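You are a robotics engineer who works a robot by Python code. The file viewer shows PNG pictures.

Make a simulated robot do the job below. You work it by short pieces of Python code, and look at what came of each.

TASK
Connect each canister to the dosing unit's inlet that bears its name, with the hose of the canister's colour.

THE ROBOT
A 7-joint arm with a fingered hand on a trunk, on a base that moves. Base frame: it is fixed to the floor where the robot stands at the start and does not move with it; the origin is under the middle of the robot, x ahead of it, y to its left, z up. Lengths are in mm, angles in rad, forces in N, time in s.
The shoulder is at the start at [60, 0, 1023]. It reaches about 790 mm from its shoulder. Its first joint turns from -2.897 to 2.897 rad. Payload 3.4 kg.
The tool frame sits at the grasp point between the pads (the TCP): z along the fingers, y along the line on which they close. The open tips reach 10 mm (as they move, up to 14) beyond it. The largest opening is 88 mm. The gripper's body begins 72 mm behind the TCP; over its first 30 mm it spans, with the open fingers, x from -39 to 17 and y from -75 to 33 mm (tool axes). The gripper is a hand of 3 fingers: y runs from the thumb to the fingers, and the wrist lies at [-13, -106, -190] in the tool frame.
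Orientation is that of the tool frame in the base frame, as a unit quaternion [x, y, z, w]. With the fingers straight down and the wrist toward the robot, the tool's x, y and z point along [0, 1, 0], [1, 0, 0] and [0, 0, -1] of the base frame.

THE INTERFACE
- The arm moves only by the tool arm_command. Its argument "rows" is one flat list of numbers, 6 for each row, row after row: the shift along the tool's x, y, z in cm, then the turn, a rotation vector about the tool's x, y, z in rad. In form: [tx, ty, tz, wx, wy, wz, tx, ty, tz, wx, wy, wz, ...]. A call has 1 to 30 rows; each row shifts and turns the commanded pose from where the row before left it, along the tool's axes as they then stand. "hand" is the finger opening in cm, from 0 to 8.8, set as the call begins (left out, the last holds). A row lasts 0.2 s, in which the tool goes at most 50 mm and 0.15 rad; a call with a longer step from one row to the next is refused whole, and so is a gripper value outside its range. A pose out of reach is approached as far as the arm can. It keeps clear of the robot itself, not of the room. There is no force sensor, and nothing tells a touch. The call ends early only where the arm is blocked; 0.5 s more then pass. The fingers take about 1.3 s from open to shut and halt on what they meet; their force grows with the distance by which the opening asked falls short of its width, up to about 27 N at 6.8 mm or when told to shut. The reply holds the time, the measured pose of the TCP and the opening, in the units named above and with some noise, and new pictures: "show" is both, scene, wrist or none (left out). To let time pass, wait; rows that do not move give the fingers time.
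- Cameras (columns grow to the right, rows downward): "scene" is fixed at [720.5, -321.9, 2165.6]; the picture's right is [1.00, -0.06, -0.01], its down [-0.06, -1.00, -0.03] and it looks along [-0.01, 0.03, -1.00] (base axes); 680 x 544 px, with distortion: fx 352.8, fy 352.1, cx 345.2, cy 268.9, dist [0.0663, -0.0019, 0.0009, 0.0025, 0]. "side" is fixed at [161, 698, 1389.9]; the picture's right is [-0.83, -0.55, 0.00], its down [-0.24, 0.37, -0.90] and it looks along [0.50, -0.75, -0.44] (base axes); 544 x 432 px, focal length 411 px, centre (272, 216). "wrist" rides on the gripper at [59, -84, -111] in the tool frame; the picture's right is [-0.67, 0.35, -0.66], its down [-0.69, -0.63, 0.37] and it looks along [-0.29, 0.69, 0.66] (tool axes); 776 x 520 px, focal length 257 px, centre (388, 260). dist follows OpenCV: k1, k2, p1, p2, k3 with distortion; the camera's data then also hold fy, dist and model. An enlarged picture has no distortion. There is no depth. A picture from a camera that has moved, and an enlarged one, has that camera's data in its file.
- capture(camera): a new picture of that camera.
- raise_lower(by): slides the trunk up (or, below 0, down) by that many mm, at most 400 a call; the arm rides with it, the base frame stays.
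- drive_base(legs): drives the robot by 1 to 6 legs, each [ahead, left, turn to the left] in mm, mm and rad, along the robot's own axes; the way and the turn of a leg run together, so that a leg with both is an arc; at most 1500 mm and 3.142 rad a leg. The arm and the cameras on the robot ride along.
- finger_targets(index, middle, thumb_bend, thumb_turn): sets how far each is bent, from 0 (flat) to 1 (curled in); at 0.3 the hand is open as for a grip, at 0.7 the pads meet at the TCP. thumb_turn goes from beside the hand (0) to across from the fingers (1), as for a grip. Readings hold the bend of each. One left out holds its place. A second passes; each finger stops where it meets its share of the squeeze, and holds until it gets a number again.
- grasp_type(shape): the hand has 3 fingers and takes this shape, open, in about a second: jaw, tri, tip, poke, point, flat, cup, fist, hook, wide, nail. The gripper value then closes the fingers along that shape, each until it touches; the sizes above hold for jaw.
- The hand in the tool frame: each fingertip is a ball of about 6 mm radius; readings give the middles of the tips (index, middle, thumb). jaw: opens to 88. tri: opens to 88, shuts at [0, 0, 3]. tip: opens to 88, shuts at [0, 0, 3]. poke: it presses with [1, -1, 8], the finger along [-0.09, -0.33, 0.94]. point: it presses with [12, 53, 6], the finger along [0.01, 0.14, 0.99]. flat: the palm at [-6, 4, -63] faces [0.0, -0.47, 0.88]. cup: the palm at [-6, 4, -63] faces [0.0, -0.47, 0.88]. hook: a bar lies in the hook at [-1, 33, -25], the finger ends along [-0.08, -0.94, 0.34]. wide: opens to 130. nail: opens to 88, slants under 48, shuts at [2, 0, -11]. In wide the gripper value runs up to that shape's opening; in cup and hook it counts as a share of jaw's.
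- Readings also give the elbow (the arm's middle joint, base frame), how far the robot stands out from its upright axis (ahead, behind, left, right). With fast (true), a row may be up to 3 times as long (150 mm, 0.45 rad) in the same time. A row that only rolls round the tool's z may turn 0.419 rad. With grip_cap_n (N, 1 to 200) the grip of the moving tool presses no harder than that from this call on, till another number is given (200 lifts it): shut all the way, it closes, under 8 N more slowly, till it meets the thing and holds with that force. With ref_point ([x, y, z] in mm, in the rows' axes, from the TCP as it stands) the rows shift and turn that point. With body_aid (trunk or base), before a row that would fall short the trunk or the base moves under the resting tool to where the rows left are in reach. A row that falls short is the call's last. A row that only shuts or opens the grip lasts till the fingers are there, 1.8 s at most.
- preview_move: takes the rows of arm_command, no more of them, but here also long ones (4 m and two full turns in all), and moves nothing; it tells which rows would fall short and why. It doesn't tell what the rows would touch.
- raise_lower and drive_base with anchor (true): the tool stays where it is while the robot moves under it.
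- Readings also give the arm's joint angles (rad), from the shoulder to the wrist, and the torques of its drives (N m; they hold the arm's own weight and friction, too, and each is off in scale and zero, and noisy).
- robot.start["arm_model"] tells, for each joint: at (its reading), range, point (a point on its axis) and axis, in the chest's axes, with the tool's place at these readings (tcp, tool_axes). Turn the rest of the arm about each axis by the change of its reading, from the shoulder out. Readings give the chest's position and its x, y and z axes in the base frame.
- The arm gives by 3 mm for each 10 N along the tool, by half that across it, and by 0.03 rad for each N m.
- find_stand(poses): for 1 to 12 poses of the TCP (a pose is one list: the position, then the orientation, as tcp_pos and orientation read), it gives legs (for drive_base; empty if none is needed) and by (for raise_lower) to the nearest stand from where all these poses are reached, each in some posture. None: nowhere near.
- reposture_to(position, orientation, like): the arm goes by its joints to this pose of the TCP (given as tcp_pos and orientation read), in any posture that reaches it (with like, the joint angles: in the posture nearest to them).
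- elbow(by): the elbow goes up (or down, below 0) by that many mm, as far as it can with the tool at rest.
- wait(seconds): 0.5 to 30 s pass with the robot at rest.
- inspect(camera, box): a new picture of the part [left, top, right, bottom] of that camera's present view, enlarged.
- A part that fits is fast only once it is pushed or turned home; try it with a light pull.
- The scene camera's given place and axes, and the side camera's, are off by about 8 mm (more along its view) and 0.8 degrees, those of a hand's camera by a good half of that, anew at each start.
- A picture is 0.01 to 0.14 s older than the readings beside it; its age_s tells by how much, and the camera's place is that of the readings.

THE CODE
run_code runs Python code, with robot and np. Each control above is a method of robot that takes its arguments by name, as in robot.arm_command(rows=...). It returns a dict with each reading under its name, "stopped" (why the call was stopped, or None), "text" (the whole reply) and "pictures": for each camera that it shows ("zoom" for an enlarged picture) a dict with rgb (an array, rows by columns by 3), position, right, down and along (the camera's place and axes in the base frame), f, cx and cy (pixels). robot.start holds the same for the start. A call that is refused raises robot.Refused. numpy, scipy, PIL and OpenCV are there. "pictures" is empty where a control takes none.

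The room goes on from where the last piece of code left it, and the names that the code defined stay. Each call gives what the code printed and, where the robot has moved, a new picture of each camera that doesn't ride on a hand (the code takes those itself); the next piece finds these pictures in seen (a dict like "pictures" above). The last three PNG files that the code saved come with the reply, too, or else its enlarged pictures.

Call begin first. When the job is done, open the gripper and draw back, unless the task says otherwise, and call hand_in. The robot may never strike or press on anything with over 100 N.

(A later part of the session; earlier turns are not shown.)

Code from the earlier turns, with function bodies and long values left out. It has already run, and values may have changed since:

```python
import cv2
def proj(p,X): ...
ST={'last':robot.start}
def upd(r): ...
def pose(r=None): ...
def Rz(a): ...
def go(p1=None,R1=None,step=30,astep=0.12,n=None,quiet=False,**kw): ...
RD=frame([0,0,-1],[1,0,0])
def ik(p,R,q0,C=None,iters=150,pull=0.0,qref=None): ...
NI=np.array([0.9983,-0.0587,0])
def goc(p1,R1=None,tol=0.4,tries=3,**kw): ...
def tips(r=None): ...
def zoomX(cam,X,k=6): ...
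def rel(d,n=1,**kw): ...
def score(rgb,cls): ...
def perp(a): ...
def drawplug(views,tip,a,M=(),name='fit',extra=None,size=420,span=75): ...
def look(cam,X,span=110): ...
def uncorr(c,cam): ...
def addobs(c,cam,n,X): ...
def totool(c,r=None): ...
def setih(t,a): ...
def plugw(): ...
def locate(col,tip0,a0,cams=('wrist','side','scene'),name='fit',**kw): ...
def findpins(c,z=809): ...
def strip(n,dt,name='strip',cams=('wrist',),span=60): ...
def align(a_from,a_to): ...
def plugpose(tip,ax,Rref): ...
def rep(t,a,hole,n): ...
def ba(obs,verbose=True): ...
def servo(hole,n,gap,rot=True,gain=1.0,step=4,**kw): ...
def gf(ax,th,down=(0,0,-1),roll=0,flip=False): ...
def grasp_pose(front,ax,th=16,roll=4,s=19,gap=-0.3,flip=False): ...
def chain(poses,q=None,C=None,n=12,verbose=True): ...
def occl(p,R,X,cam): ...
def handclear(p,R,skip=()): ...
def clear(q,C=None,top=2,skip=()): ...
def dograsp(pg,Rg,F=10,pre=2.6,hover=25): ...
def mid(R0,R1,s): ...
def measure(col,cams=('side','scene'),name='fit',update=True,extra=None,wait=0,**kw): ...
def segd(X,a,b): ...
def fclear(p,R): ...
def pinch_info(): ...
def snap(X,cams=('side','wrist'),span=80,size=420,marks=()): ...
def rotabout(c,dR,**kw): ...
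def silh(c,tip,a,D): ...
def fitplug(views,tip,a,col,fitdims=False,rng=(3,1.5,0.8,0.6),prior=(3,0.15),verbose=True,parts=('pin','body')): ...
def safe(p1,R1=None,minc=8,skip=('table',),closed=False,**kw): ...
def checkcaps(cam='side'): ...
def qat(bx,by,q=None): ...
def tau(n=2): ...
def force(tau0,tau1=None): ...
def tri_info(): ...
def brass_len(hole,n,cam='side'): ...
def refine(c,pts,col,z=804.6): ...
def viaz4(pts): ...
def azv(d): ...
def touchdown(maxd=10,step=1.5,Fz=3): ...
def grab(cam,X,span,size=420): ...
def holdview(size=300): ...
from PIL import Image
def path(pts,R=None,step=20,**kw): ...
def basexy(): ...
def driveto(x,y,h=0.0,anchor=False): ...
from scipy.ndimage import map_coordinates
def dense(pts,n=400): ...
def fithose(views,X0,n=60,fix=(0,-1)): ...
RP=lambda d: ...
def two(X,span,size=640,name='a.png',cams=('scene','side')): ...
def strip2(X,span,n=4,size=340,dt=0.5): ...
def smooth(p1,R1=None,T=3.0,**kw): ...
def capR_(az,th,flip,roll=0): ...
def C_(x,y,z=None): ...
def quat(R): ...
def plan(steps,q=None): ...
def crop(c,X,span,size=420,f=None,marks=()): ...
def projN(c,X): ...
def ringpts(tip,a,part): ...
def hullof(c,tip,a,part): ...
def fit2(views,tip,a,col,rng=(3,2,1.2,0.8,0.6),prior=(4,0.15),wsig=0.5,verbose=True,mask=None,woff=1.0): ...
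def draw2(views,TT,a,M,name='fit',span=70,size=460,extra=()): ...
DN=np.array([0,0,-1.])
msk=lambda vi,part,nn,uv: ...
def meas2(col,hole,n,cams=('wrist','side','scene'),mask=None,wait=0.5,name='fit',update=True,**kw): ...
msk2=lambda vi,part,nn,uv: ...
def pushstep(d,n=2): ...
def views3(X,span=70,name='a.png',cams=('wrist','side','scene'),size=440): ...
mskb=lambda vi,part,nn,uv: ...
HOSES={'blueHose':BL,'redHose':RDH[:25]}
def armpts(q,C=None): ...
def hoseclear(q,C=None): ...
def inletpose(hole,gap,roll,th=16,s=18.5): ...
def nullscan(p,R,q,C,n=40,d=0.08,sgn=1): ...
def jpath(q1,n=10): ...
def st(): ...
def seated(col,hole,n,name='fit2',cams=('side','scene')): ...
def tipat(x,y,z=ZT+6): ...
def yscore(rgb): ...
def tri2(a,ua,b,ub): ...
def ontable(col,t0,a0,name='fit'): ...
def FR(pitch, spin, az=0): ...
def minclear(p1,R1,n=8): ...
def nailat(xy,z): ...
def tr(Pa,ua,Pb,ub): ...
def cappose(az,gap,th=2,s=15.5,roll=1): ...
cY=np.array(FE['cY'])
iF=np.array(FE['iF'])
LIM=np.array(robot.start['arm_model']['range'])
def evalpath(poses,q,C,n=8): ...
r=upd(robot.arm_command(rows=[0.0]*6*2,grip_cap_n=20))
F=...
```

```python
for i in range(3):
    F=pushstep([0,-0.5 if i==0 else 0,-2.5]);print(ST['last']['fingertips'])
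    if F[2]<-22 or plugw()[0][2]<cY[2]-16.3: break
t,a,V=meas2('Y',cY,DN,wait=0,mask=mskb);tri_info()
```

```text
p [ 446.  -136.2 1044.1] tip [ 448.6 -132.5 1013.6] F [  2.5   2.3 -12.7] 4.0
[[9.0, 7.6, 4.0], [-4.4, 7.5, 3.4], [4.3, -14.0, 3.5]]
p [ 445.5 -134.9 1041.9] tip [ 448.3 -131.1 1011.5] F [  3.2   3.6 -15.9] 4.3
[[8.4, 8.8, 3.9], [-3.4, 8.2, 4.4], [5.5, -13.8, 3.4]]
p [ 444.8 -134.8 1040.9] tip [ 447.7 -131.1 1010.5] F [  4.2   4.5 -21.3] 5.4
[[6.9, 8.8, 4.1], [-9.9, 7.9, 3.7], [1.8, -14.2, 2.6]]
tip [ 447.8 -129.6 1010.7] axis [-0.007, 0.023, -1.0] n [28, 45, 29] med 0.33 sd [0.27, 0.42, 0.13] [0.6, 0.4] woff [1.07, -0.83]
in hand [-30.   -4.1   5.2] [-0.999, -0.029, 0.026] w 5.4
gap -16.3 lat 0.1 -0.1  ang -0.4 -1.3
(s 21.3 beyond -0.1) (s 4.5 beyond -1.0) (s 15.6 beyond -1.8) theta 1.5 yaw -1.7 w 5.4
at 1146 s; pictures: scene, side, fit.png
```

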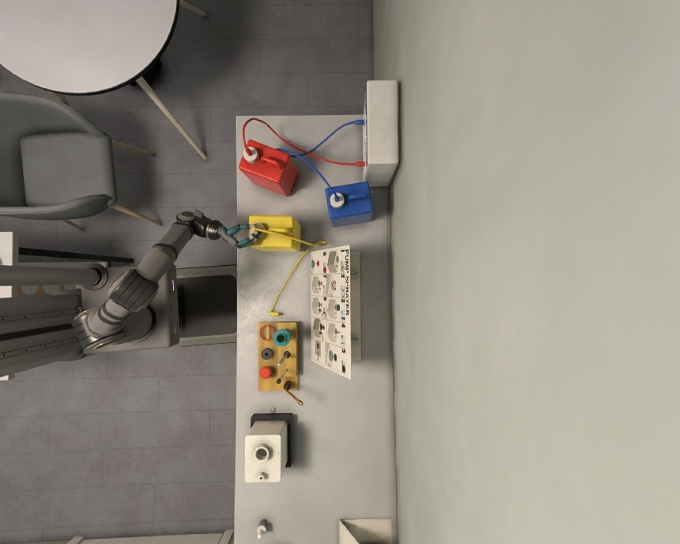

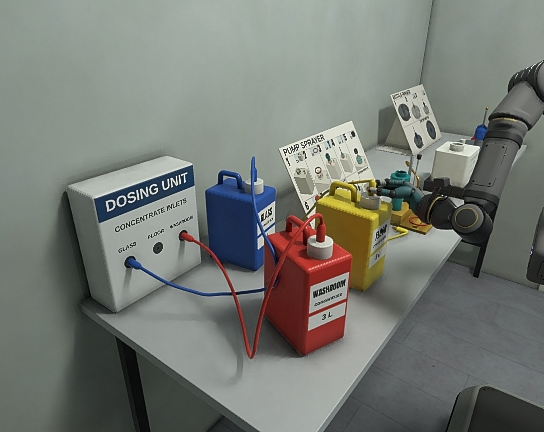

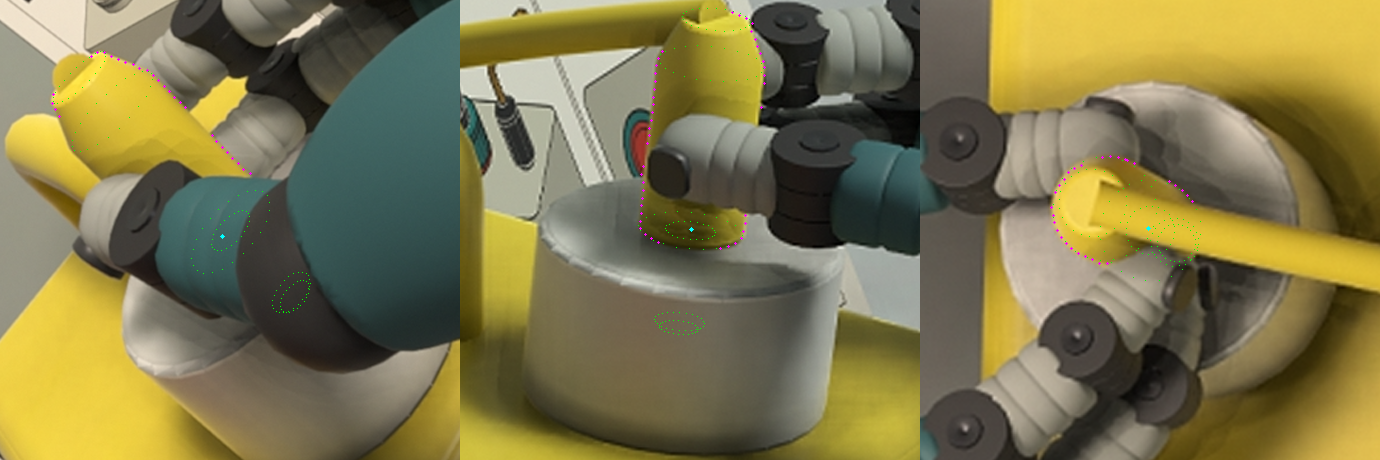

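```python
for i in range(6):
    F=pushstep([0,0.2 if i<2 else 0,2.0 if F[2]<-6 else 1.2])
    if F[2]>3.5: break
t,a,V=meas2('Y',cY,DN,wait=0,mask=mskb);tri_info()
```

```text
p [ 444.7 -134.  1041.4] tip [ 447.5 -128.9 1011.2] F [  3.8   3.9 -16. ] 5.4
p [ 446.3 -133.7 1038.9] tip [ 448.9 -128.5 1008.7] F [ 2.   0.3 -6.7] 4.8
p [ 445.2 -135.2 1041.5] tip [ 447.8 -130.1 1011.3] F [ 1.  -0.2 -1.6] 4.3
p [ 446.3 -135.1 1042.2] tip [ 448.9 -130.  1012. ] F [ 1.  -0.3  1.3] 4.4
p [ 444.6 -135.3 1043. ] tip [ 447.2 -130.2 1012.8] F [ 1.3 -0.3  0.7] 4.6
p [ 445.1 -135.2 1043.6] tip [ 447.6 -130.  1013.4] F [ 0.7 -0.8  4.8] 4.1
tip [ 447.9 -130.5 1010.7] axis [0.004, -0.034, -0.999] n [25, 41, 25] med 0.27 sd [0.28, 0.42, 0.11] [0.7, 0.4] woff [1.5, -0.13]
in hand [-32.7  -3.6   5.5] [-0.999, 0.032, 0.031] w 4.1
gap -16.3 lat 0.3 0.7  ang 0.2 2.0
(s 24.5 beyond 0.1) (s 7.8 beyond -1.6) (s 15.7 beyond -1.3) theta 1.7 yaw 1.8 w 4.1
at 1153 s; pictures: scene, side, fit.png
```

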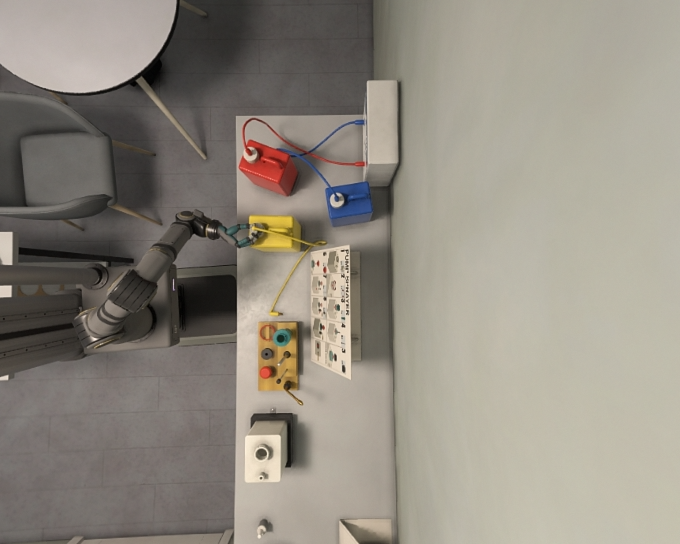

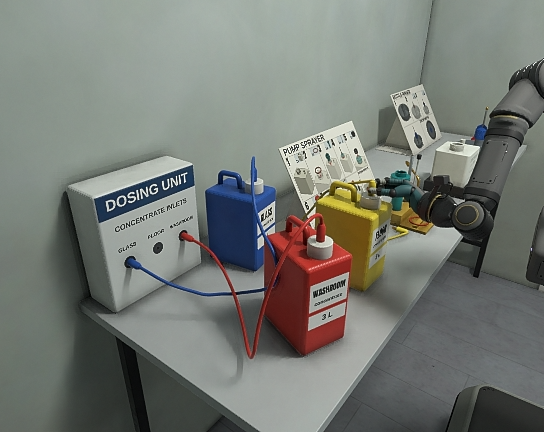

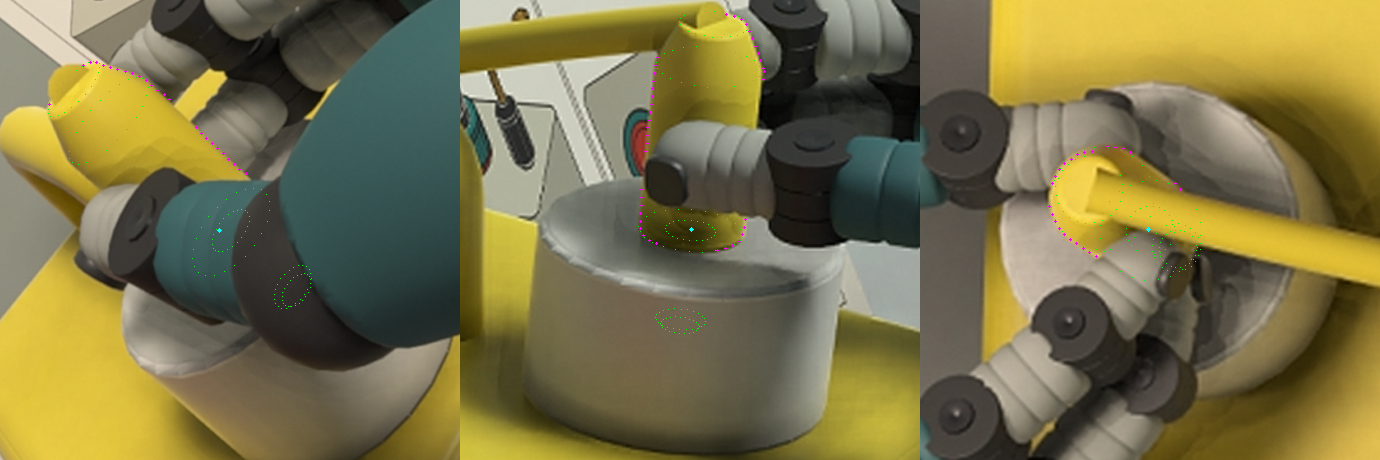

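```python
F=pushstep([0,0,-1.2])
r=upd(robot.arm_command(rows=[0.0]*6*4,hand=2.8));print(r['fingertips'])
p,R=pose()
plan([(p-R[:,2]*30+[0,0,4],R),(p-R[:,2]*45+[0,-50,40],R)])
path([p-R[:,2]*30+[0,0,4],p-R[:,2]*45+[0,-30,30]],step=8)
seated('Y',cY,DN)
Image.fromarray(np.hstack([grab('scene',np.array([520,-280,850]),480,600),grab('side',np.array([520,-170,960]),400,600)])).save('a.png')
```

```text
p [ 445.1 -134.2 1042.6] tip [ 447.9 -129.4 1009.7] F [ 1.2 -2.1  0.5] 4.5
[[6.8, 19.4, 2.7], [-6.4, 20.0, 4.1], [-0.1, -20.8, 3.4]]
[-0.37, 0.78, 0.66, 2.02, 1.03, -1.74, 0.95] fail 0 minj6 1.69 maxstep 0.01 worst (11, 'capY', 'h(0, -32, -15)', 0.08) end [(26, 'capY', 'h(-10, 32, -15)'), (31, 'yel', 'h(-10, 32, -15)')]
[-0.21, 0.52, 0.72, 2.27, 1.08, -1.64, 0.99] fail 0 minj6 1.64 maxstep 0.02 worst (31, 'capY', 'h(-10, 32, -15)', 0.08) end [(71, 'capY', 'h(0, -32, -15)'), (83, 'yel', 'h(0, -32, -15)')]
t 1158.9 p [ 404.7 -178.1 1074.7] w 26.7 stop None q [-0.28, 0.61, 0.7, 2.19, 1.08, -1.69, 0.98] elb [159.0, -335.5, 1313.7]
   err [ 1.5  1.1 -1.4]
tip [ 447.5 -130.  1010.8] axis [-0.018, -0.016, -1.0] n [63, 42] med 0.37 sd [0.16, 0.19, 0.12] [0.3, 0.3] woff [0.0, 0.0]
gap -16.2 lat -0.2 0.2  ang -1.0 0.9
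at 1159 s; pictures: scene, side, fit2.png, a.png
```

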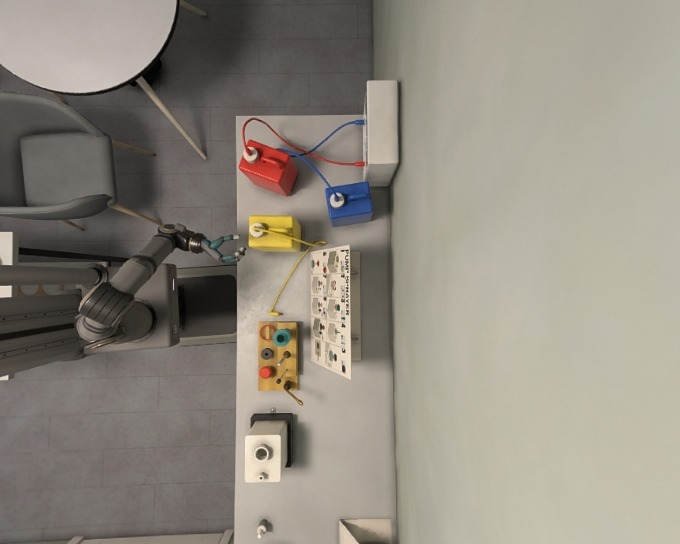

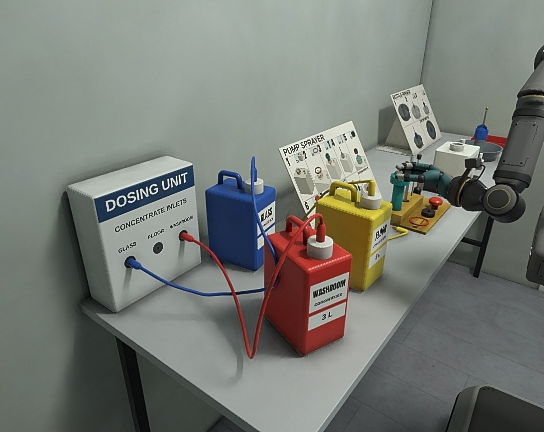

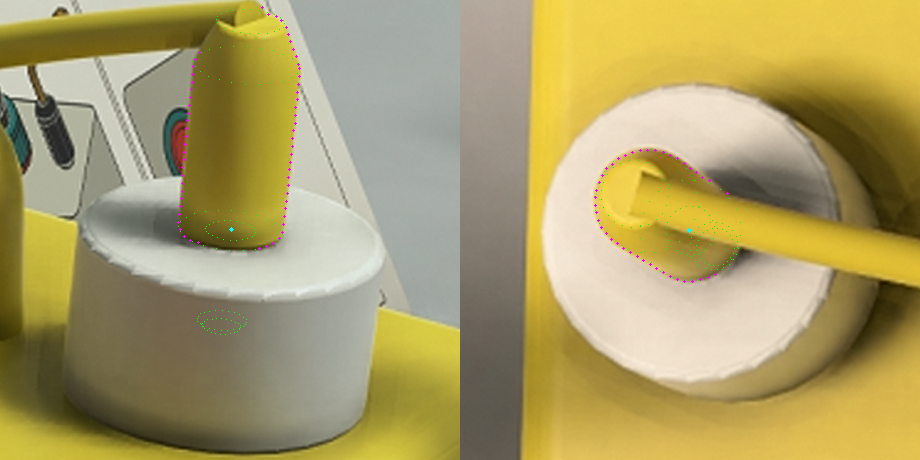

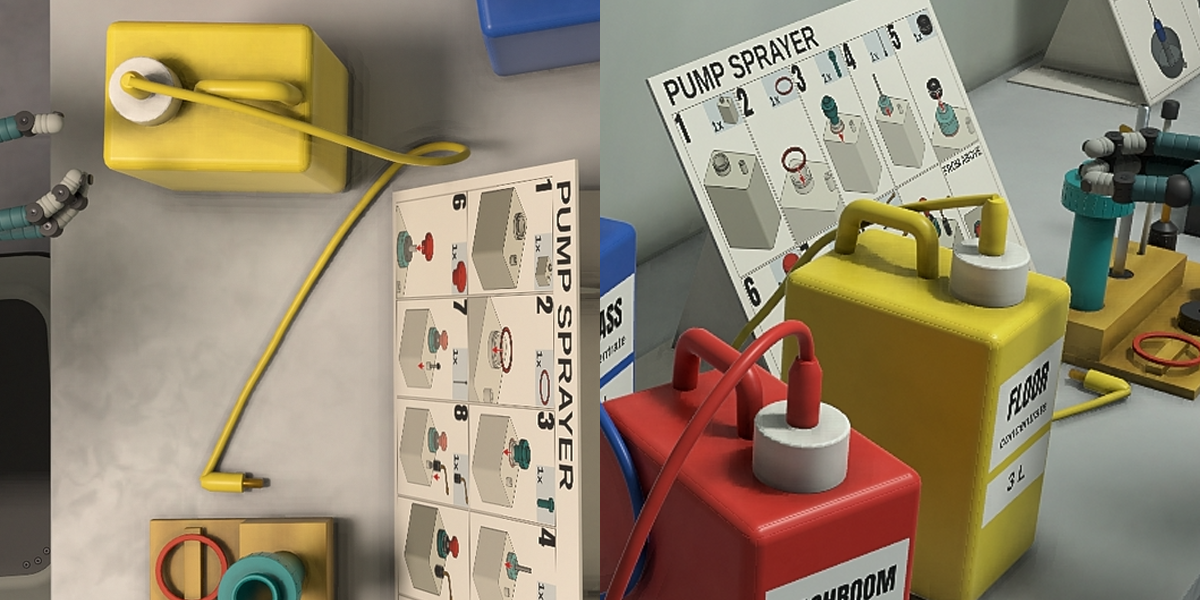

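```python
S=look('scene',np.array([500,-320,808.]),span=300);Image.fromarray(S['rgb']).save('a.png')
sc=score(S['rgb'],'Y')
P=[]
for y in range(-400,-219,20):
    xs=np.arange(400,600,0.25);uv=np.array([proj(S,np.array([x,y,804.6])) for x in xs])
    f=map_coordinates(sc,[uv[:,1],uv[:,0]],order=1);m=f>0.6
    if m.any(): P.append((xs[m].mean().round(1),y,m.sum()*0.25))
print(P)
```

```text
[(np.float64(435.5), -400, np.float64(8.25)), (np.float64(446.5), -380, np.float64(8.25)), (np.float64(457.8), -360, np.float64(8.25)), (np.float64(470.1), -340, np.float64(8.5)), (np.float64(484.0), -320, np.float64(8.75)), (np.float64(496.8), -300, np.float64(8.25)), (np.float64(510.2), -280, np.float64(8.75)), (np.float64(524.4), -260, np.float64(9.0)), (np.float64(539.0), -240, np.float64(9.25)), (np.float64(554.6), -220, np.float64(9.5))]
at 1159 s; pictures: a.png
```

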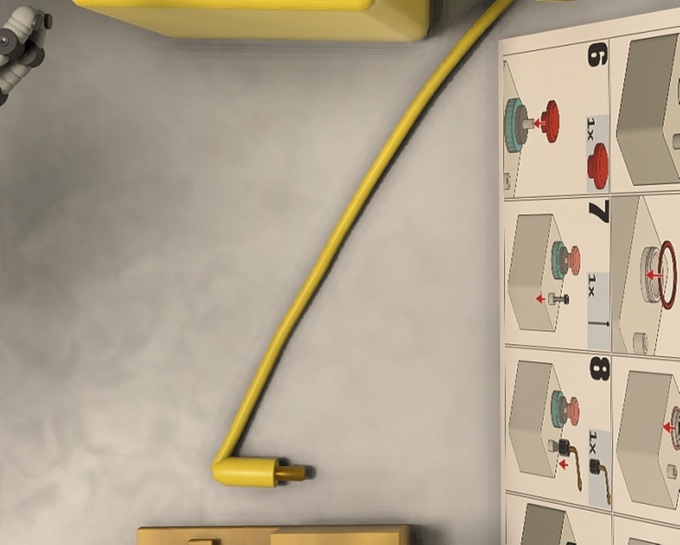

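```python
Rn=Rz(-29)@RD
hx=np.array([442.6,-387.0])
pn=nailat(hx,797)
pts=[((400,-280,1060),mid(pose()[1],Rn,0.2)),((425,-360,930),Rz(-20)@RP(20)),(pn+[0,0,45],Rn)]
q=plan(pts+[(pn,Rn),(pn+[15,35,10],Rz(-20)@RD),(pn+[28,78,10],Rz(-8)@RD)])
```

```text
[0.04, 0.18, 0.67, 2.55, 0.95, -1.18, 0.87] fail 1 minj6 1.18 maxstep 0.05 worst (60, 'capY', 'h(0, -32, -15)', 0.08) end [(98, 'yel', 'h(0, -32, -15)'), (113, 'capY', 'h(0, -32, -15)')]
[0.07, 0.41, 0.38, 2.36, 0.91, -0.81, -0.49] fail 4 minj6 0.81 maxstep 0.13 worst (74, 'tall', 'h(-12, 42, -35)', 1.0) end [(74, 'tall', 'h(-12, 42, -35)'), (88, 'yel', 'h(63, -94, -120)')]
[0.12, 0.69, 0.29, 2.05, 1.27, -0.53, -0.83] fail 0 minj6 0.53 maxstep 0.05 worst (29, 'board', 'h(-12, 42, -35)', 1.0) end [(29, 'board', 'h(-12, 42, -35)'), (34, 'tall', 'h(-12, 42, -35)')]
[0.12, 0.85, 0.28, 1.99, 1.1, -0.57, -0.67] fail 0 minj6 0.53 maxstep 0.02 worst (1, 'table', 'h(-10, 32, -15)', 1.0) end [(1, 'table', 'h(-10, 32, -15)'), (25, 'board', 'h(-12, 42, -35)')]
[0.08, 0.84, 0.29, 1.94, 1.09, -0.52, -0.78] fail 0 minj6 0.52 maxstep 0.01 worst (2, 'table', 'h(0, -32, -15)', 0.08) end [(11, 'table', 'h(0, -32, -15)'), (58, 'yel', 'h(63, -94, -120)')]
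[0.04, 0.87, 0.31, 1.88, 1.01, -0.44, -0.87] fail 0 minj6 0.44 maxstep 0.01 worst (11, 'table', 'h(0, -32, -15)', 0.08) end [(11, 'table', 'h(0, -32, -15)'), (34, 'yel', 'h(63, -94, -120)')]
at 1159 s; pictures: none, as the robot has not moved
```

```python
pts=[((455,-280,1070),mid(pose()[1],Rn,0.25)),((450,-345,930),Rz(-20)@RP(14)),(pn+[0,0,45],Rn)]
q=plan(pts)
path(pts[:2],step=25)
upd(robot.grasp_type(shape='nail'))
goc(pn+[0,0,30],Rn,hand=2.4,step=20)
print(ST['last']['fingertips'])
Wp=look('wrist',np.r_[hx,804.6],span=130)
im=Wp['rgb'].copy()
for x,y,_ in P[:4]:
    u=proj(Wp,np.array([x,y,804.6]));cv2.circle(im,(int(u[0]),int(u[1])),3,(255,0,255),-1)
u=proj(Wp,np.r_[hx,804.6]);cv2.circle(im,(int(u[0]),int(u[1])),3,(0,255,255),-1)
Image.fromarray(im).save('a.png')
```

```text
[0.1, 0.22, 0.61, 2.38, 0.89, -1.0, 0.68] fail 0 minj6 1.00 maxstep 0.06 worst (57, 'capY', 'h(0, -32, -15)', 0.17) end [(97, 'yel', 'h(0, -32, -15)'), (108, 'capY', 'h(0, -32, -15)')]
[0.04, 0.44, 0.36, 2.2, 1.12, -0.65, -0.72] fail 0 minj6 0.65 maxstep 0.14 worst (59, 'yel', 'h(63, -94, -120)', 1.0) end [(59, 'yel', 'h(63, -94, -120)'), (87, 'capY', 'h(63, -94, -120)')]
[0.12, 0.69, 0.28, 2.05, 1.27, -0.52, -0.83] fail 0 minj6 0.52 maxstep 0.02 worst (29, 'board', 'h(-12, 42, -35)', 1.0) end [(29, 'board', 'h(-12, 42, -35)'), (34, 'tall', 'h(-12, 42, -35)')]
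t 1163.1 p [ 449.1 -346.   930.8] w 26.7 stop None q [0.06, 0.43, 0.38, 2.21, 1.12, -0.66, -0.72] elb [137.1, -395.5, 1334.1]
   err [-0.9 -1.   0.8]
t 1167.2 p [ 442.7 -390.1  826.8] w 23.9 stop None q [0.12, 0.74, 0.28, 2.03, 1.2, -0.54, -0.76] elb [196.4, -414.0, 1283.3]
   err [ 0.5 -0.3 -0.2] [-0.04, -0.16, 0.18] [(25, 'board', 'h(-12, 42, -35)'), (30, 'table', 'h(0, -32, -15)')]
[[1.2, 18.7, -10.6], [-7.6, -3.4, -39.8], [0.7, -18.0, -12.0]]
at 1167 s; pictures: scene, side, a.png
```

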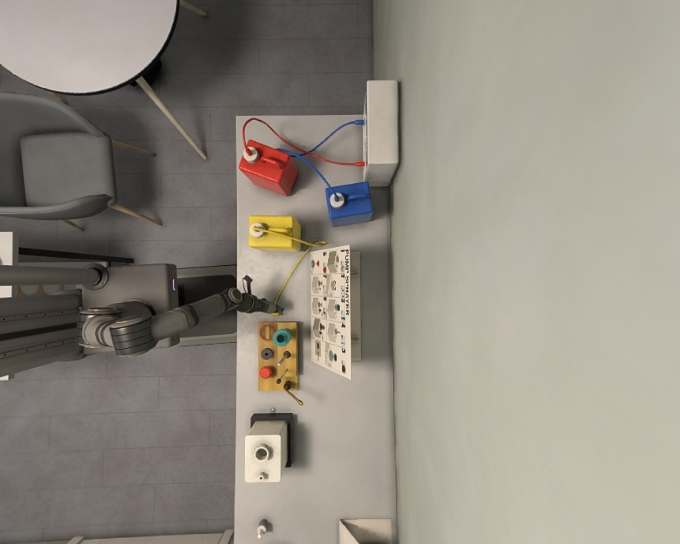

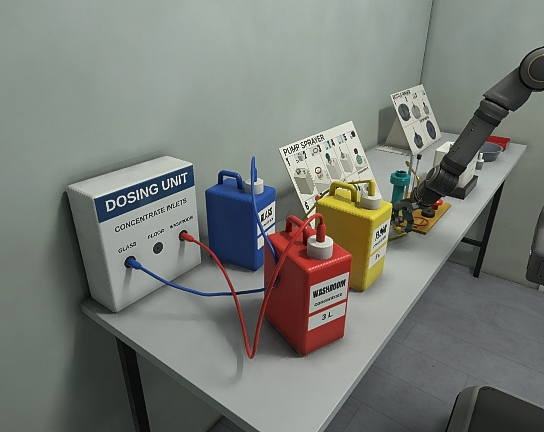

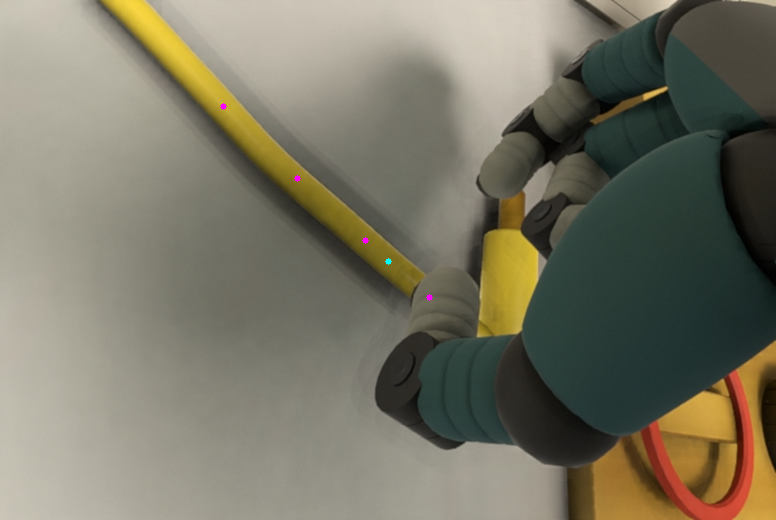

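```python
goc(pn+[0,0,4],Rn,step=8,tries=1)
tau0=touchdown(maxd=9)
r=upd(robot.arm_command(rows=[0.0]*6*6,hand=0.0,grip_cap_n=5));print(r['fingertips'])
r=upd(robot.arm_command(rows=[0.0]*6*2,grip_cap_n=7));print(r['fingertips'])
rel([0,0,12],n=2)
p,R=pose()
path([(p+[14,35,0],Rz(-22)@RD),(p+[24,78,0],Rz(-10)@RD)],step=10)
Image.fromarray(np.hstack([grab('wrist',pose()[0],200,560),grab('scene',np.array([520,-260,830]),420,560)])).save('a.png')
```

```text
t 1169.0 p [ 441.4 -390.4  799.8] w 23.9 stop None q [0.11, 0.82, 0.27, 2.0, 1.1, -0.57, -0.67] elb [209.9, -416.0, 1267.7]
   err [-0.8 -0.6 -1.2] [-0.14, -0.22, 0.08] [(5, 'table', 'h(0, -32, -15)'), (25, 'board', 'h(-12, 42, -35)')]
touch [ 441.3 -388.9  795.2] [-1.1  0.4 -3.3] [806.6, 835.0, 806.9]
[[3.8, 5.9, -9.7], [-6.4, -3.2, -45.6], [1.9, -10.0, -11.2]]
[[2.2, 6.0, -10.6], [-6.7, -1.8, -49.3], [1.4, -10.0, -11.8]]
t 1181.7 p [ 467.9 -311.9  805.5] w 3.4 stop None q [0.02, 0.86, 0.31, 1.89, 1.05, -0.47, -0.86] elb [216.7, -395.7, 1259.3]
   err [ 2.6 -0.6  0.1]
at 1182 s; pictures: scene, side, a.png
```

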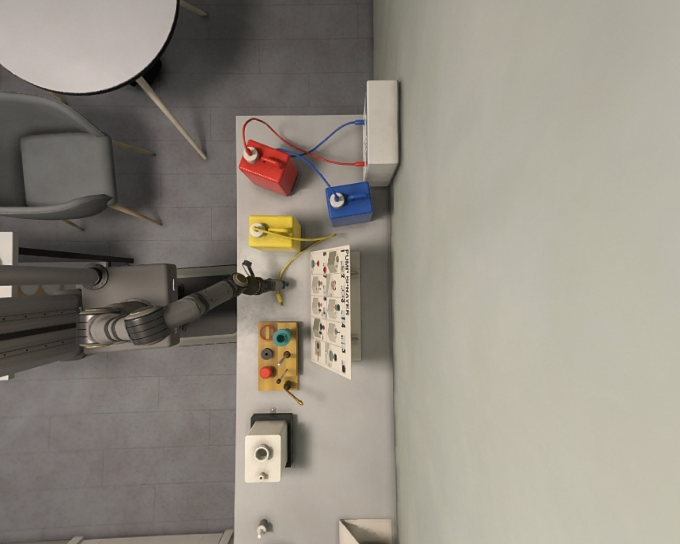

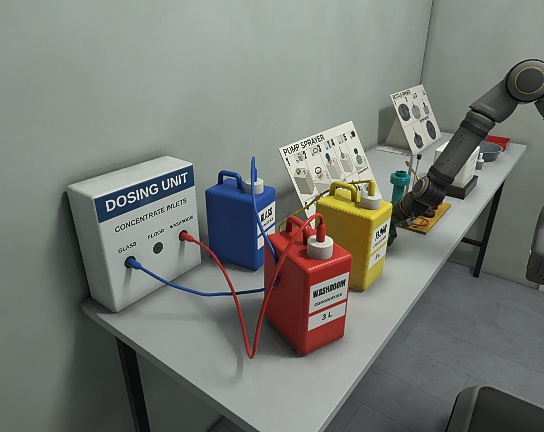

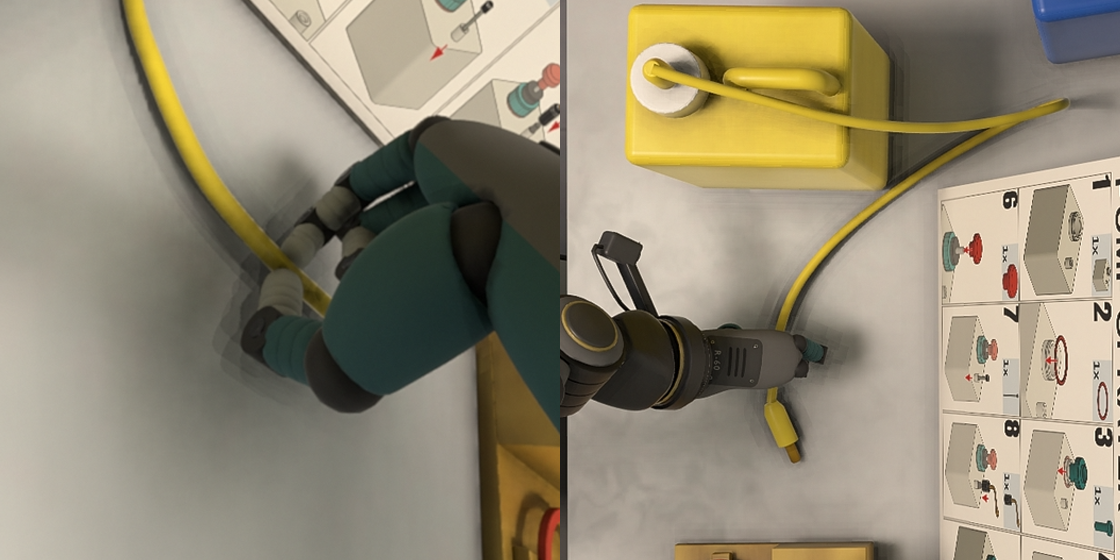

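```python
p,R=pose()
go([p[0]+2,p[1],799.5],Rz(-14)@RD,step=4)
r=upd(robot.arm_command(rows=[0.0]*6*3,hand=3.4));print(r['fingertips'])
rel([0,-8,50],n=5)
upd(robot.wait(seconds=1.0))
Image.fromarray(np.hstack([grab('wrist',np.array([465,-350,808]),200,560),grab('scene',np.array([520,-260,830]),420,560)])).save('a.png')
```

```text
t 1182.4 p [ 469.7 -311.7  798.9] w 3.4 stop None q [0.01, 0.89, 0.31, 1.87, 1.1, -0.5, -0.84] elb [223.3, -392.0, 1254.8]
   err [-0.2  0.2 -0.6] [0.32, -0.04, 0.19]
[[1.2, 22.8, -10.6], [-7.3, -3.3, -40.0], [0.6, -24.1, -11.9]]
at 1186 s; pictures: scene, side, a.png
```

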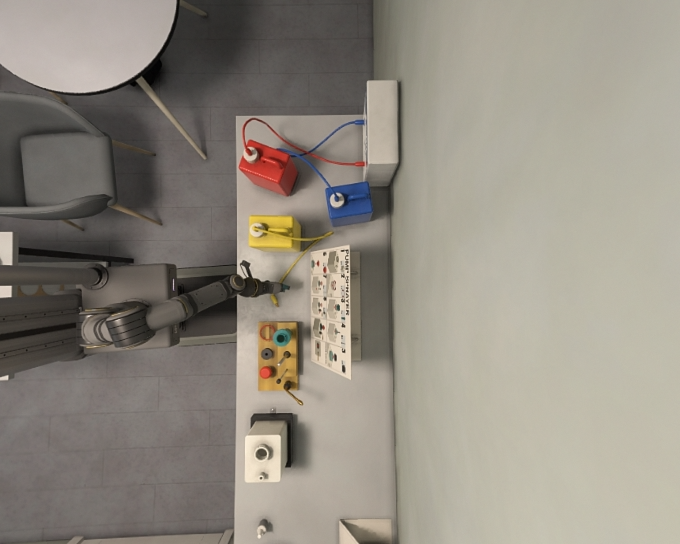

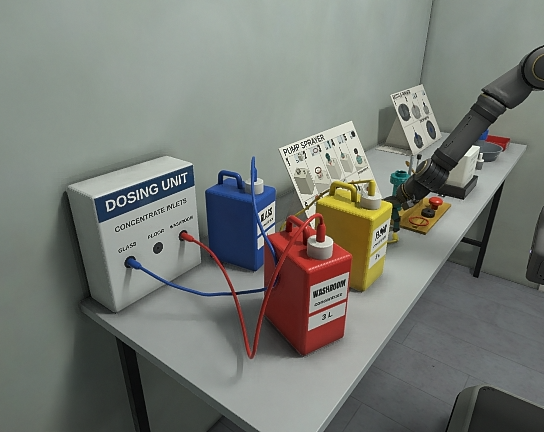

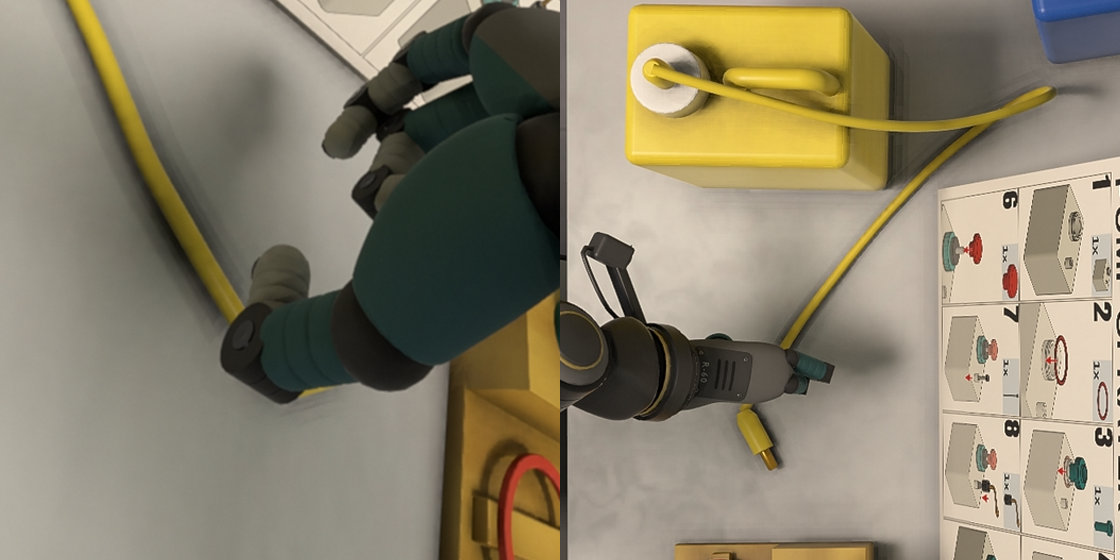

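```python
S=look('scene',np.array([452,-378,808.]),span=120)
t,a,M,TT=fit2([S],np.array([464,-400,808.2]),np.array([0.47,-0.88,0]),'Y',rng=(8,5,3,2,1.2,0.8),prior=(6,0.3));draw2([S],TT,a,M,'fit')
o=S['position'];f=lambda X:o+(X-o)*(808.2-o[2])/(X[2]-o[2])
t2,r2=f(t),f(t-43*a);a2=(t2-r2)/np.linalg.norm(t2-r2);print(t2,a2.round(3).tolist(),np.linalg.norm(t2-r2))
pg,Rg=grasp_pose(t2-16*a2,a2,th=16,roll=3,s=18.5);print(pg)
def poly(pts,d=10):
    pts=np.array(pts,float);o=[]
    for A,B in zip(pts[:-1],pts[1:]):
        n=max(1,int(np.linalg.norm(B-A)/d));o+=[A+(B-A)*k/n for k in range(n)]
    return np.array(o+[pts[-1]])
HOSES['blueHose']=poly([(830,247,910),(797,249,910),(698,232,881),(603,182,879),(515,160,940),(571,121,1017),(627,70,1069),(676,2,1102),(710,-42,1090),(716,-50,1061),(716,-50,1027)])
HOSES['redHose']=poly([(821,97,910),(787,99,910),(650,150,890),(560,200,885),(470,270,900),(440,230,1000),(440,160,1085),(444,125,1085),(444,120,1027)])
for b in [(175,0),(170,-60)]:
  C=C_(b[0],b[1],1113)
  for roll in [-8,-20]:
    pi_,Ri=inletpose(iF,-16,roll)
    q,ok=ik(pi_,Ri,np.array([-0.1,0.8,0.2,1.0,0.5,1.2,-1.7]),C);print(b,roll,ok,q.round(2).tolist(),clear(q,C),[(h[0],h[1],h[2]) for h in hoseclear(q,C)],[occl(pi_,Ri,iF-NI*10,c) for c in ('side','scene')])
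```

```text
tip [ 468.1 -394.   867.3] axis [0.452, -0.841, 0.297] n [86] med 0.42 sd [1.71, 0.62, 8.47] [0.2, 2.1] woff [0.0, 0.0]
[ 456.1 -397.5  808.2] [0.415, -0.91, 0.0] 42.03193432044714
[ 441.3 -365.4  810.8]
(175, 0) -8 True [-0.12, 1.02, 0.12, 1.01, 0.48, 0.81, -1.74] [(2, 'unit', 'h(-13, -52, -119)'), (71, 'blue', 'h(63, -94, -120)')] [('blueHose', 27, 'h(10, 42, -35)'), ('redHose', 39, 'h(0, -32, -15)')] [3, -9]
(175, 0) -20 True [-0.27, 1.07, -0.01, 0.89, 0.29, 0.89, -1.54] [(2, 'unit', 'h(-13, -52, -119)'), (99, 'blue', 'h(63, -94, -120)')] [('blueHose', 17, 'h(10, 42, -35)'), ('redHose', 46, 'h(0, -32, -15)')] [4, 6]
(170, -60) -8 True [-0.25, 1.13, 0.09, 0.81, 0.43, 0.84, -1.58] [(2, 'unit', 'h(-13, -52, -119)'), (71, 'blue', 'h(63, -94, -120)')] [('blueHose', 27, 'h(10, 42, -35)'), ('redHose', 39, 'h(0, -32, -15)')] [3, -9]
(170, -60) -20 True [-0.37, 1.26, -0.03, 0.54, 0.26, 1.02, -1.38] [(2, 'unit', 'h(-13, -52, -119)'), (74, 'redH', 'elbow')] [('blueHose', 17, 'h(10, 42, -35)'), ('redHose', 46, 'h(0, -32, -15)')] [4, 6]
at 1186 s; pictures: fit.png
```

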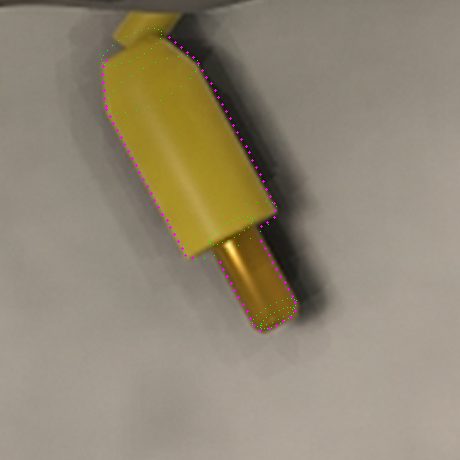

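```python
C=C_(175,-10,1113)
pi_,Ri=inletpose(iF,20,-14)
qi,ok=ik(pi_,Ri,np.array([-0.1,0.8,0.2,1.0,0.5,1.2,-1.7]),C);print(qi.round(2).tolist(),ok,pi_)
way=[((735,178,1010),Ri),((690,160,1130),Rz(-5)@mid(Ri,Rg,0.05)),((620,0,1165),mid(Ri,Rg,0.3)),((560,-220,1130),mid(Ri,Rg,0.65)),((470,-335,930),Rg),(pg+[0,0,40],Rg),(pg,Rg)]
q=qi
for w in way:
    q=chain([w],q,C);print('     ',[(h[0],h[1],h[2]) for h in hoseclear(q,C)])
qg=q
```

```text
[-0.22, 0.89, 0.08, 1.23, 0.4, 0.71, -1.65] True [770.7 176.4 913.2]
[-0.25, 0.6, 0.05, 1.39, 0.38, 0.83, -1.56] fail 0 minj6 0.72 maxstep 0.03 worst (41, 'unit', 'h(-13, -52, -119)', 0.08) end [(78, 'unit', 'h(-10, 32, -15)'), (99, 'redH', 'h(63, -94, -120)')]
      [('blueHose', 43, 'h(63, -94, -120)'), ('redHose', 121, 'h(0, -32, -15)')]
[-0.29, 0.28, -0.0, 1.46, 0.31, 1.0, -1.32] fail 0 minj6 0.84 maxstep 0.03 worst (81, 'unit', 'h(-10, 32, -15)', 0.08) end [(129, 'unit', 'h(-10, 32, -15)'), (162, 'red', 'upper')]
      [('blueHose', 104, 'h(0, -32, -15)'), ('redHose', 179, 'upper')]
[-0.07, -0.13, -0.19, 1.85, 0.44, 1.06, -1.58] fail 0 minj6 0.99 maxstep 0.05 worst (134, 'unit', 'h(-10, 32, -15)', 0.08) end [(142, 'redH', 'h(10, 32, -15)'), (162, 'red', 'upper')]
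      [('blueHose', 75, 'h(-10, 32, -15)'), ('redHose', 189, 'upper')]
[0.21, -0.05, -0.62, 1.9, 0.66, 1.12, -1.99] fail 0 minj6 1.05 maxstep 0.04 worst (93, 'yelH', 'h(10, 32, -15)', 0.92) end [(96, 'yelH', 'h(10, 32, -15)'), (117, 'card', 'h(-10, 32, -15)')]
      [('blueHose', 187, 'h(10, 42, -35)'), ('redHose', 189, 'upper')]
[0.62, 0.53, -0.7, 2.07, 1.38, 1.08, -2.73] fail 0 minj6 1.01 maxstep 0.07 worst (55, 'card2', 'h(-10, 32, -15)', 0.67) end [(67, 'card2', 'h(-12, 42, -35)'), (102, 'yel', 'h(8, 30, -72)')]
      [('blueHose', 306, 'upper'), ('redHose', 189, 'upper')]
[0.81, 0.84, -0.61, 1.93, 1.53, 1.15, -2.94] fail 0 minj6 1.09 maxstep 0.03 worst (53, 'table', 'h(0, -32, -15)', 1.0) end [(53, 'table', 'h(0, -32, -15)'), (67, 'board', 'h(0, -44, -35)')]
      [('blueHose', 306, 'upper'), ('redHose', 189, 'upper')]
[0.69, 1.06, -0.75, 1.88, 1.73, 1.28, -2.98] fail 5 minj6 1.14 maxstep 0.09 worst (12, 'table', 'h(0, -32, -15)', 1.0) end [(12, 'table', 'h(0, -32, -15)'), (64, 'board', 'h(-13, -52, -119)')]
      [('blueHose', 268, 'elbow'), ('redHose', 186, 'upper')]
at 1186 s; pictures: none, as the robot has not moved
```

```python
def best(p,R,q,C):
    q,ok=ik(p,R,q,C);Qs=nullscan(p,R,q,C,sgn=1)[::-1]+[q]+nullscan(p,R,q,C,sgn=-1)
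    for x in Qs[::5]:
        print('   ',x.round(2).tolist(),'marg %.2f'%min((x-LIM[:,0]).min(),(LIM[:,1]-x).min()),clear(x,C,skip=('table',),top=1))
for b in [(120,-200),(100,-300)]:
    print(b);best(pg,Rg,np.array([0.8,0.9,-0.3,1.9,1.3,0.9,-2.4]),C_(b[0],b[1],1113))
```

```text
(120, -200)
    [-0.2, 1.12, -0.92, 2.48, 2.33, 1.4, -2.98] marg 0.02 [(64, 'board', 'h(-13, -52, -119)')]
    [-0.2, 1.12, -0.92, 2.48, 2.33, 1.4, -2.98] marg 0.02 [(64, 'board', 'h(-13, -52, -119)')]
    [-0.2, 1.12, -0.92, 2.48, 2.33, 1.4, -2.98] marg 0.02 [(64, 'board', 'h(-13, -52, -119)')]
    [-0.2, 1.12, -0.92, 2.48, 2.33, 1.4, -2.98] marg 0.02 [(64, 'board', 'h(-13, -52, -119)')]
    [-0.2, 1.12, -0.92, 2.48, 2.33, 1.4, -2.98] marg 0.02 [(64, 'board', 'h(-13, -52, -119)')]
    [-0.2, 1.12, -0.92, 2.48, 2.33, 1.4, -2.98] marg 0.02 [(64, 'board', 'h(-13, -52, -119)')]
    [-0.2, 1.12, -0.92, 2.48, 2.33, 1.4, -2.98] marg 0.02 [(64, 'board', 'h(-13, -52, -119)')]
    [-0.2, 1.12, -0.92, 2.48, 2.33, 1.4, -2.98] marg 0.02 [(64, 'board', 'h(-13, -52, -119)')]
    [-0.2, 1.12, -0.92, 2.48, 2.33, 1.4, -2.98] marg 0.02 [(64, 'board', 'h(-13, -52, -119)')]
    [-0.36, 1.34, -1.01, 2.48, 2.45, 1.57, -2.81] marg 0.09 [(49, 'capY', 'fore')]
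    [-0.5, 1.58, -1.07, 2.48, 2.6, 1.71, -2.61] marg 0.09 [(-4, 'capY', 'fore')]
    [-0.63, 1.81, -1.09, 2.48, 2.78, 1.81, -2.4] marg 0.09 [(-29, 'yel', 'fore')]
    [-0.67, 1.9, -1.09, 2.48, 2.84, 1.84, -2.32] marg 0.02 [(-22, 'yel', 'fore')]
    [-0.67, 1.9, -1.09, 2.48, 2.84, 1.84, -2.32] marg 0.02 [(-22, 'yel', 'fore')]
    [-0.67, 1.9, -1.09, 2.48, 2.84, 1.84, -2.32] marg 0.02 [(-22, 'yel', 'fore')]
    [-0.67, 1.9, -1.09, 2.48, 2.84, 1.84, -2.32] marg 0.02 [(-22, 'yel', 'fore')]
    [-0.67, 1.9, -1.09, 2.48, 2.84, 1.84, -2.32] marg 0.02 [(-22, 'yel', 'fore')]
(100, -300)
    [-0.54, 0.92, -0.76, 2.55, 2.64, 1.17, -2.98] marg 0.02 [(53, 'card2', 'h(-12, 42, -35)')]
at 1186 s; pictures: none, as the robot has not moved
```

```python
for cz in [1113,1020]:
  for b in [(-40,-300),(-40,-150),(-40,0),(60,-100),(60,0),(120,60),(175,0)]:
    C=C_(b[0],b[1],cz);res=[]
    for q0_ in ([0.8,0.9,0.0,1.7,1.0,0.7,-2.0],[1.2,1.0,0.5,1.7,0.6,0.7,-1.8],[0.3,0.9,-0.4,1.9,1.3,0.7,-2.0]):
        q,ok=ik(pg,Rg,np.array(q0_),C)
        if ok:
            for x in [q]+nullscan(pg,Rg,q,C,n=12,sgn=1)+nullscan(pg,Rg,q,C,n=12,sgn=-1):
                cl=clear(x,C,skip=('table',),top=1)[0]
                if x[5]>0 and cl[0]>40: res.append((min((x-LIM[:,0]).min(),(LIM[:,1]-x).min()),x.round(2).tolist(),cl))
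    print(cz,b,max(res,key=lambda r:r[0]) if res else None)
```

```text
1113 (-40, -300) (np.float64(0.3873883097344457), [-0.57, 1.02, -0.82, 2.17, 2.47, 0.87, -2.61], (64, 'board', 'h(-13, -52, -119)'))
1113 (-40, -150) (np.float64(0.3731619770809971), [-0.04, 1.09, -0.78, 1.89, 2.14, 0.99, -2.63], (64, 'board', 'h(-13, -52, -119)'))
1113 (-40, 0) (np.float64(0.8898233422264705), [1.21, 1.17, 0.47, 1.31, 0.6, 0.46, -2.11], (64, 'board', 'h(-13, -52, -119)'))
1113 (60, -100) (np.float64(0.5308559348643755), [1.72, 1.06, 0.81, 2.03, 0.63, 0.09, -2.44], (64, 'board', 'h(-13, -52, -119)'))
1113 (60, 0) (np.float64(0.9131248352104637), [1.66, 1.15, 0.73, 1.63, 0.23, 0.38, -2.08], (64, 'board', 'h(-13, -52, -119)'))
1113 (120, 60) (np.float64(0.858807839493851), [1.76, 1.2, 0.69, 1.45, 0.19, 0.59, -2.14], (64, 'board', 'h(-13, -52, -119)'))
1113 (175, 0) (np.float64(0.7356362947198065), [2.02, 1.09, 0.76, 1.83, 0.18, 0.46, -2.26], (64, 'board', 'h(-13, -52, -119)'))
1020 (-40, -300) (np.float64(0.30126431070654647), [-0.31, 0.46, -0.59, 2.26, 2.15, 0.49, -2.69], (64, 'board', 'h(-13, -52, -119)'))
1020 (-40, -150) (np.float64(0.5934118398036752), [1.23, 0.67, 0.66, 1.97, 1.01, 0.19, -2.26], (64, 'board', 'h(-13, -52, -119)'))
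1020 (-40, 0) (np.float64(1.1171018322140691), [1.28, 0.94, 0.55, 1.41, 0.43, 0.54, -1.87], (64, 'board', 'h(-13, -52, -119)'))
1020 (60, -100) (np.float64(0.44175974145775854), [1.6, 0.59, 0.7, 2.12, 0.98, 0.36, -2.46], (64, 'board', 'h(-13, -52, -119)'))
1020 (60, 0) (np.float64(0.8449938370469177), [1.58, 0.8, 0.61, 1.72, 0.56, 0.55, -2.15], (64, 'board', 'h(-13, -52, -119)'))
1020 (120, 60) (np.float64(1.0168684953085485), [1.85, 0.99, 0.81, 1.54, 0.14, 0.69, -1.97], (64, 'board', 'h(-13, -52, -119)'))
1020 (175, 0) (np.float64(0.6495834526472304), [1.97, 0.73, 0.72, 1.92, 0.5, 0.64, -2.33], (64, 'board', 'h(-13, -52, -119)'))
at 1186 s; pictures: none, as the robot has not moved
```

```python
C=C_(175,0,1113)
q,ok=ik(pg,Rg,np.array([2.02,1.09,0.76,1.83,0.18,0.46,-2.26]),C)
Qs=[q]+nullscan(pg,Rg,q,C,n=24,sgn=-1)
fw=[(pg+[0,0,40],Rg)]+way[:5][::-1]+[(pi_,Ri),inletpose(iF,-16,-14)]
for x in Qs[::6]:
    e,Q=evalpath(fw,x,C,n=6)
    print(x.round(2).tolist(),e,'\n     ->',Q[-1].round(2).tolist(),clear(Q[-1],C,top=3),[(h[0],h[1],h[2]) for h in hoseclear(Q[-1],C)])
```

```text
[2.02, 1.09, 0.76, 1.83, 0.18, 0.46, -2.26] {'bad': 0, 'mj6': np.float64(0.47), 'mx': np.float64(0.3), 'marg': np.float64(0.02), 'worst': (2, 'unit', 'h(-13, -52, -119)')} 
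     -> [2.63, -1.12, 2.54, 0.96, 1.05, 1.0, -1.86] [(2, 'unit', 'h(-13, -52, -119)'), (85, 'blue', 'h(63, -94, -120)'), (96, 'redH', 'upper')] [('blueHose', 22, 'h(10, 42, -35)'), ('redHose', 42, 'h(0, -32, -15)')]
[1.89, 1.0, 0.61, 1.83, 0.52, 0.5, -2.51] {'bad': 0, 'mj6': np.float64(0.51), 'mx': np.float64(0.12), 'marg': np.float64(0.23), 'worst': (2, 'unit', 'h(-13, -52, -119)')} 
     -> [2.5, -1.24, 2.19, 0.96, 1.4, 1.14, -1.92] [(2, 'unit', 'h(-13, -52, -119)'), (75, 'redH', 'elbow'), (81, 'capR', 'upper')] [('blueHose', 22, 'h(10, 42, -35)'), ('redHose', 24, 'elbow')]
[1.72, 0.92, 0.4, 1.83, 0.84, 0.59, -2.72] {'bad': 0, 'mj6': np.float64(0.6), 'mx': np.float64(0.34), 'marg': np.float64(0.29), 'worst': (2, 'unit', 'h(-13, -52, -119)')} 
     -> [0.15, 1.19, 0.83, 0.96, -0.52, 0.86, -1.25] [(2, 'unit', 'h(-13, -52, -119)'), (85, 'blue', 'h(63, -94, -120)'), (103, 'redH', 'fore')] [('blueHose', 22, 'h(10, 42, -35)'), ('redHose', 42, 'h(0, -32, -15)')]
[1.49, 0.87, 0.15, 1.83, 1.1, 0.72, -2.87] {'bad': 0, 'mj6': np.float64(0.7), 'mx': np.float64(0.15), 'marg': np.float64(0.15), 'worst': (2, 'unit', 'h(-13, -52, -119)')} 
     -> [0.1, 1.14, 0.68, 0.96, -0.34, 0.84, -1.32] [(2, 'unit', 'h(-13, -52, -119)'), (85, 'blue', 'h(63, -94, -120)'), (106, 'table', 'h(10, 32, -15)')] [('blueHose', 22, 'h(10, 42, -35)'), ('redHose', 42, 'h(0, -32, -15)')]
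[1.23, 0.87, -0.14, 1.83, 1.32, 0.88, -2.95] {'bad': 0, 'mj6': np.float64(0.68), 'mx': np.float64(0.12), 'marg': np.float64(0.07), 'worst': (2, 'unit', 'h(-13, -52, -119)')} 
     -> [-0.0, 1.08, 0.45, 0.96, -0.07, 0.82, -1.44] [(2, 'unit', 'h(-13, -52, -119)'), (85, 'blue', 'h(63, -94, -120)'), (106, 'table', 'h(10, 32, -15)')] [('blueHose', 22, 'h(10, 42, -35)'), ('redHose', 42, 'h(0, -32, -15)')]
at 1186 s; pictures: none, as the robot has not moved
```

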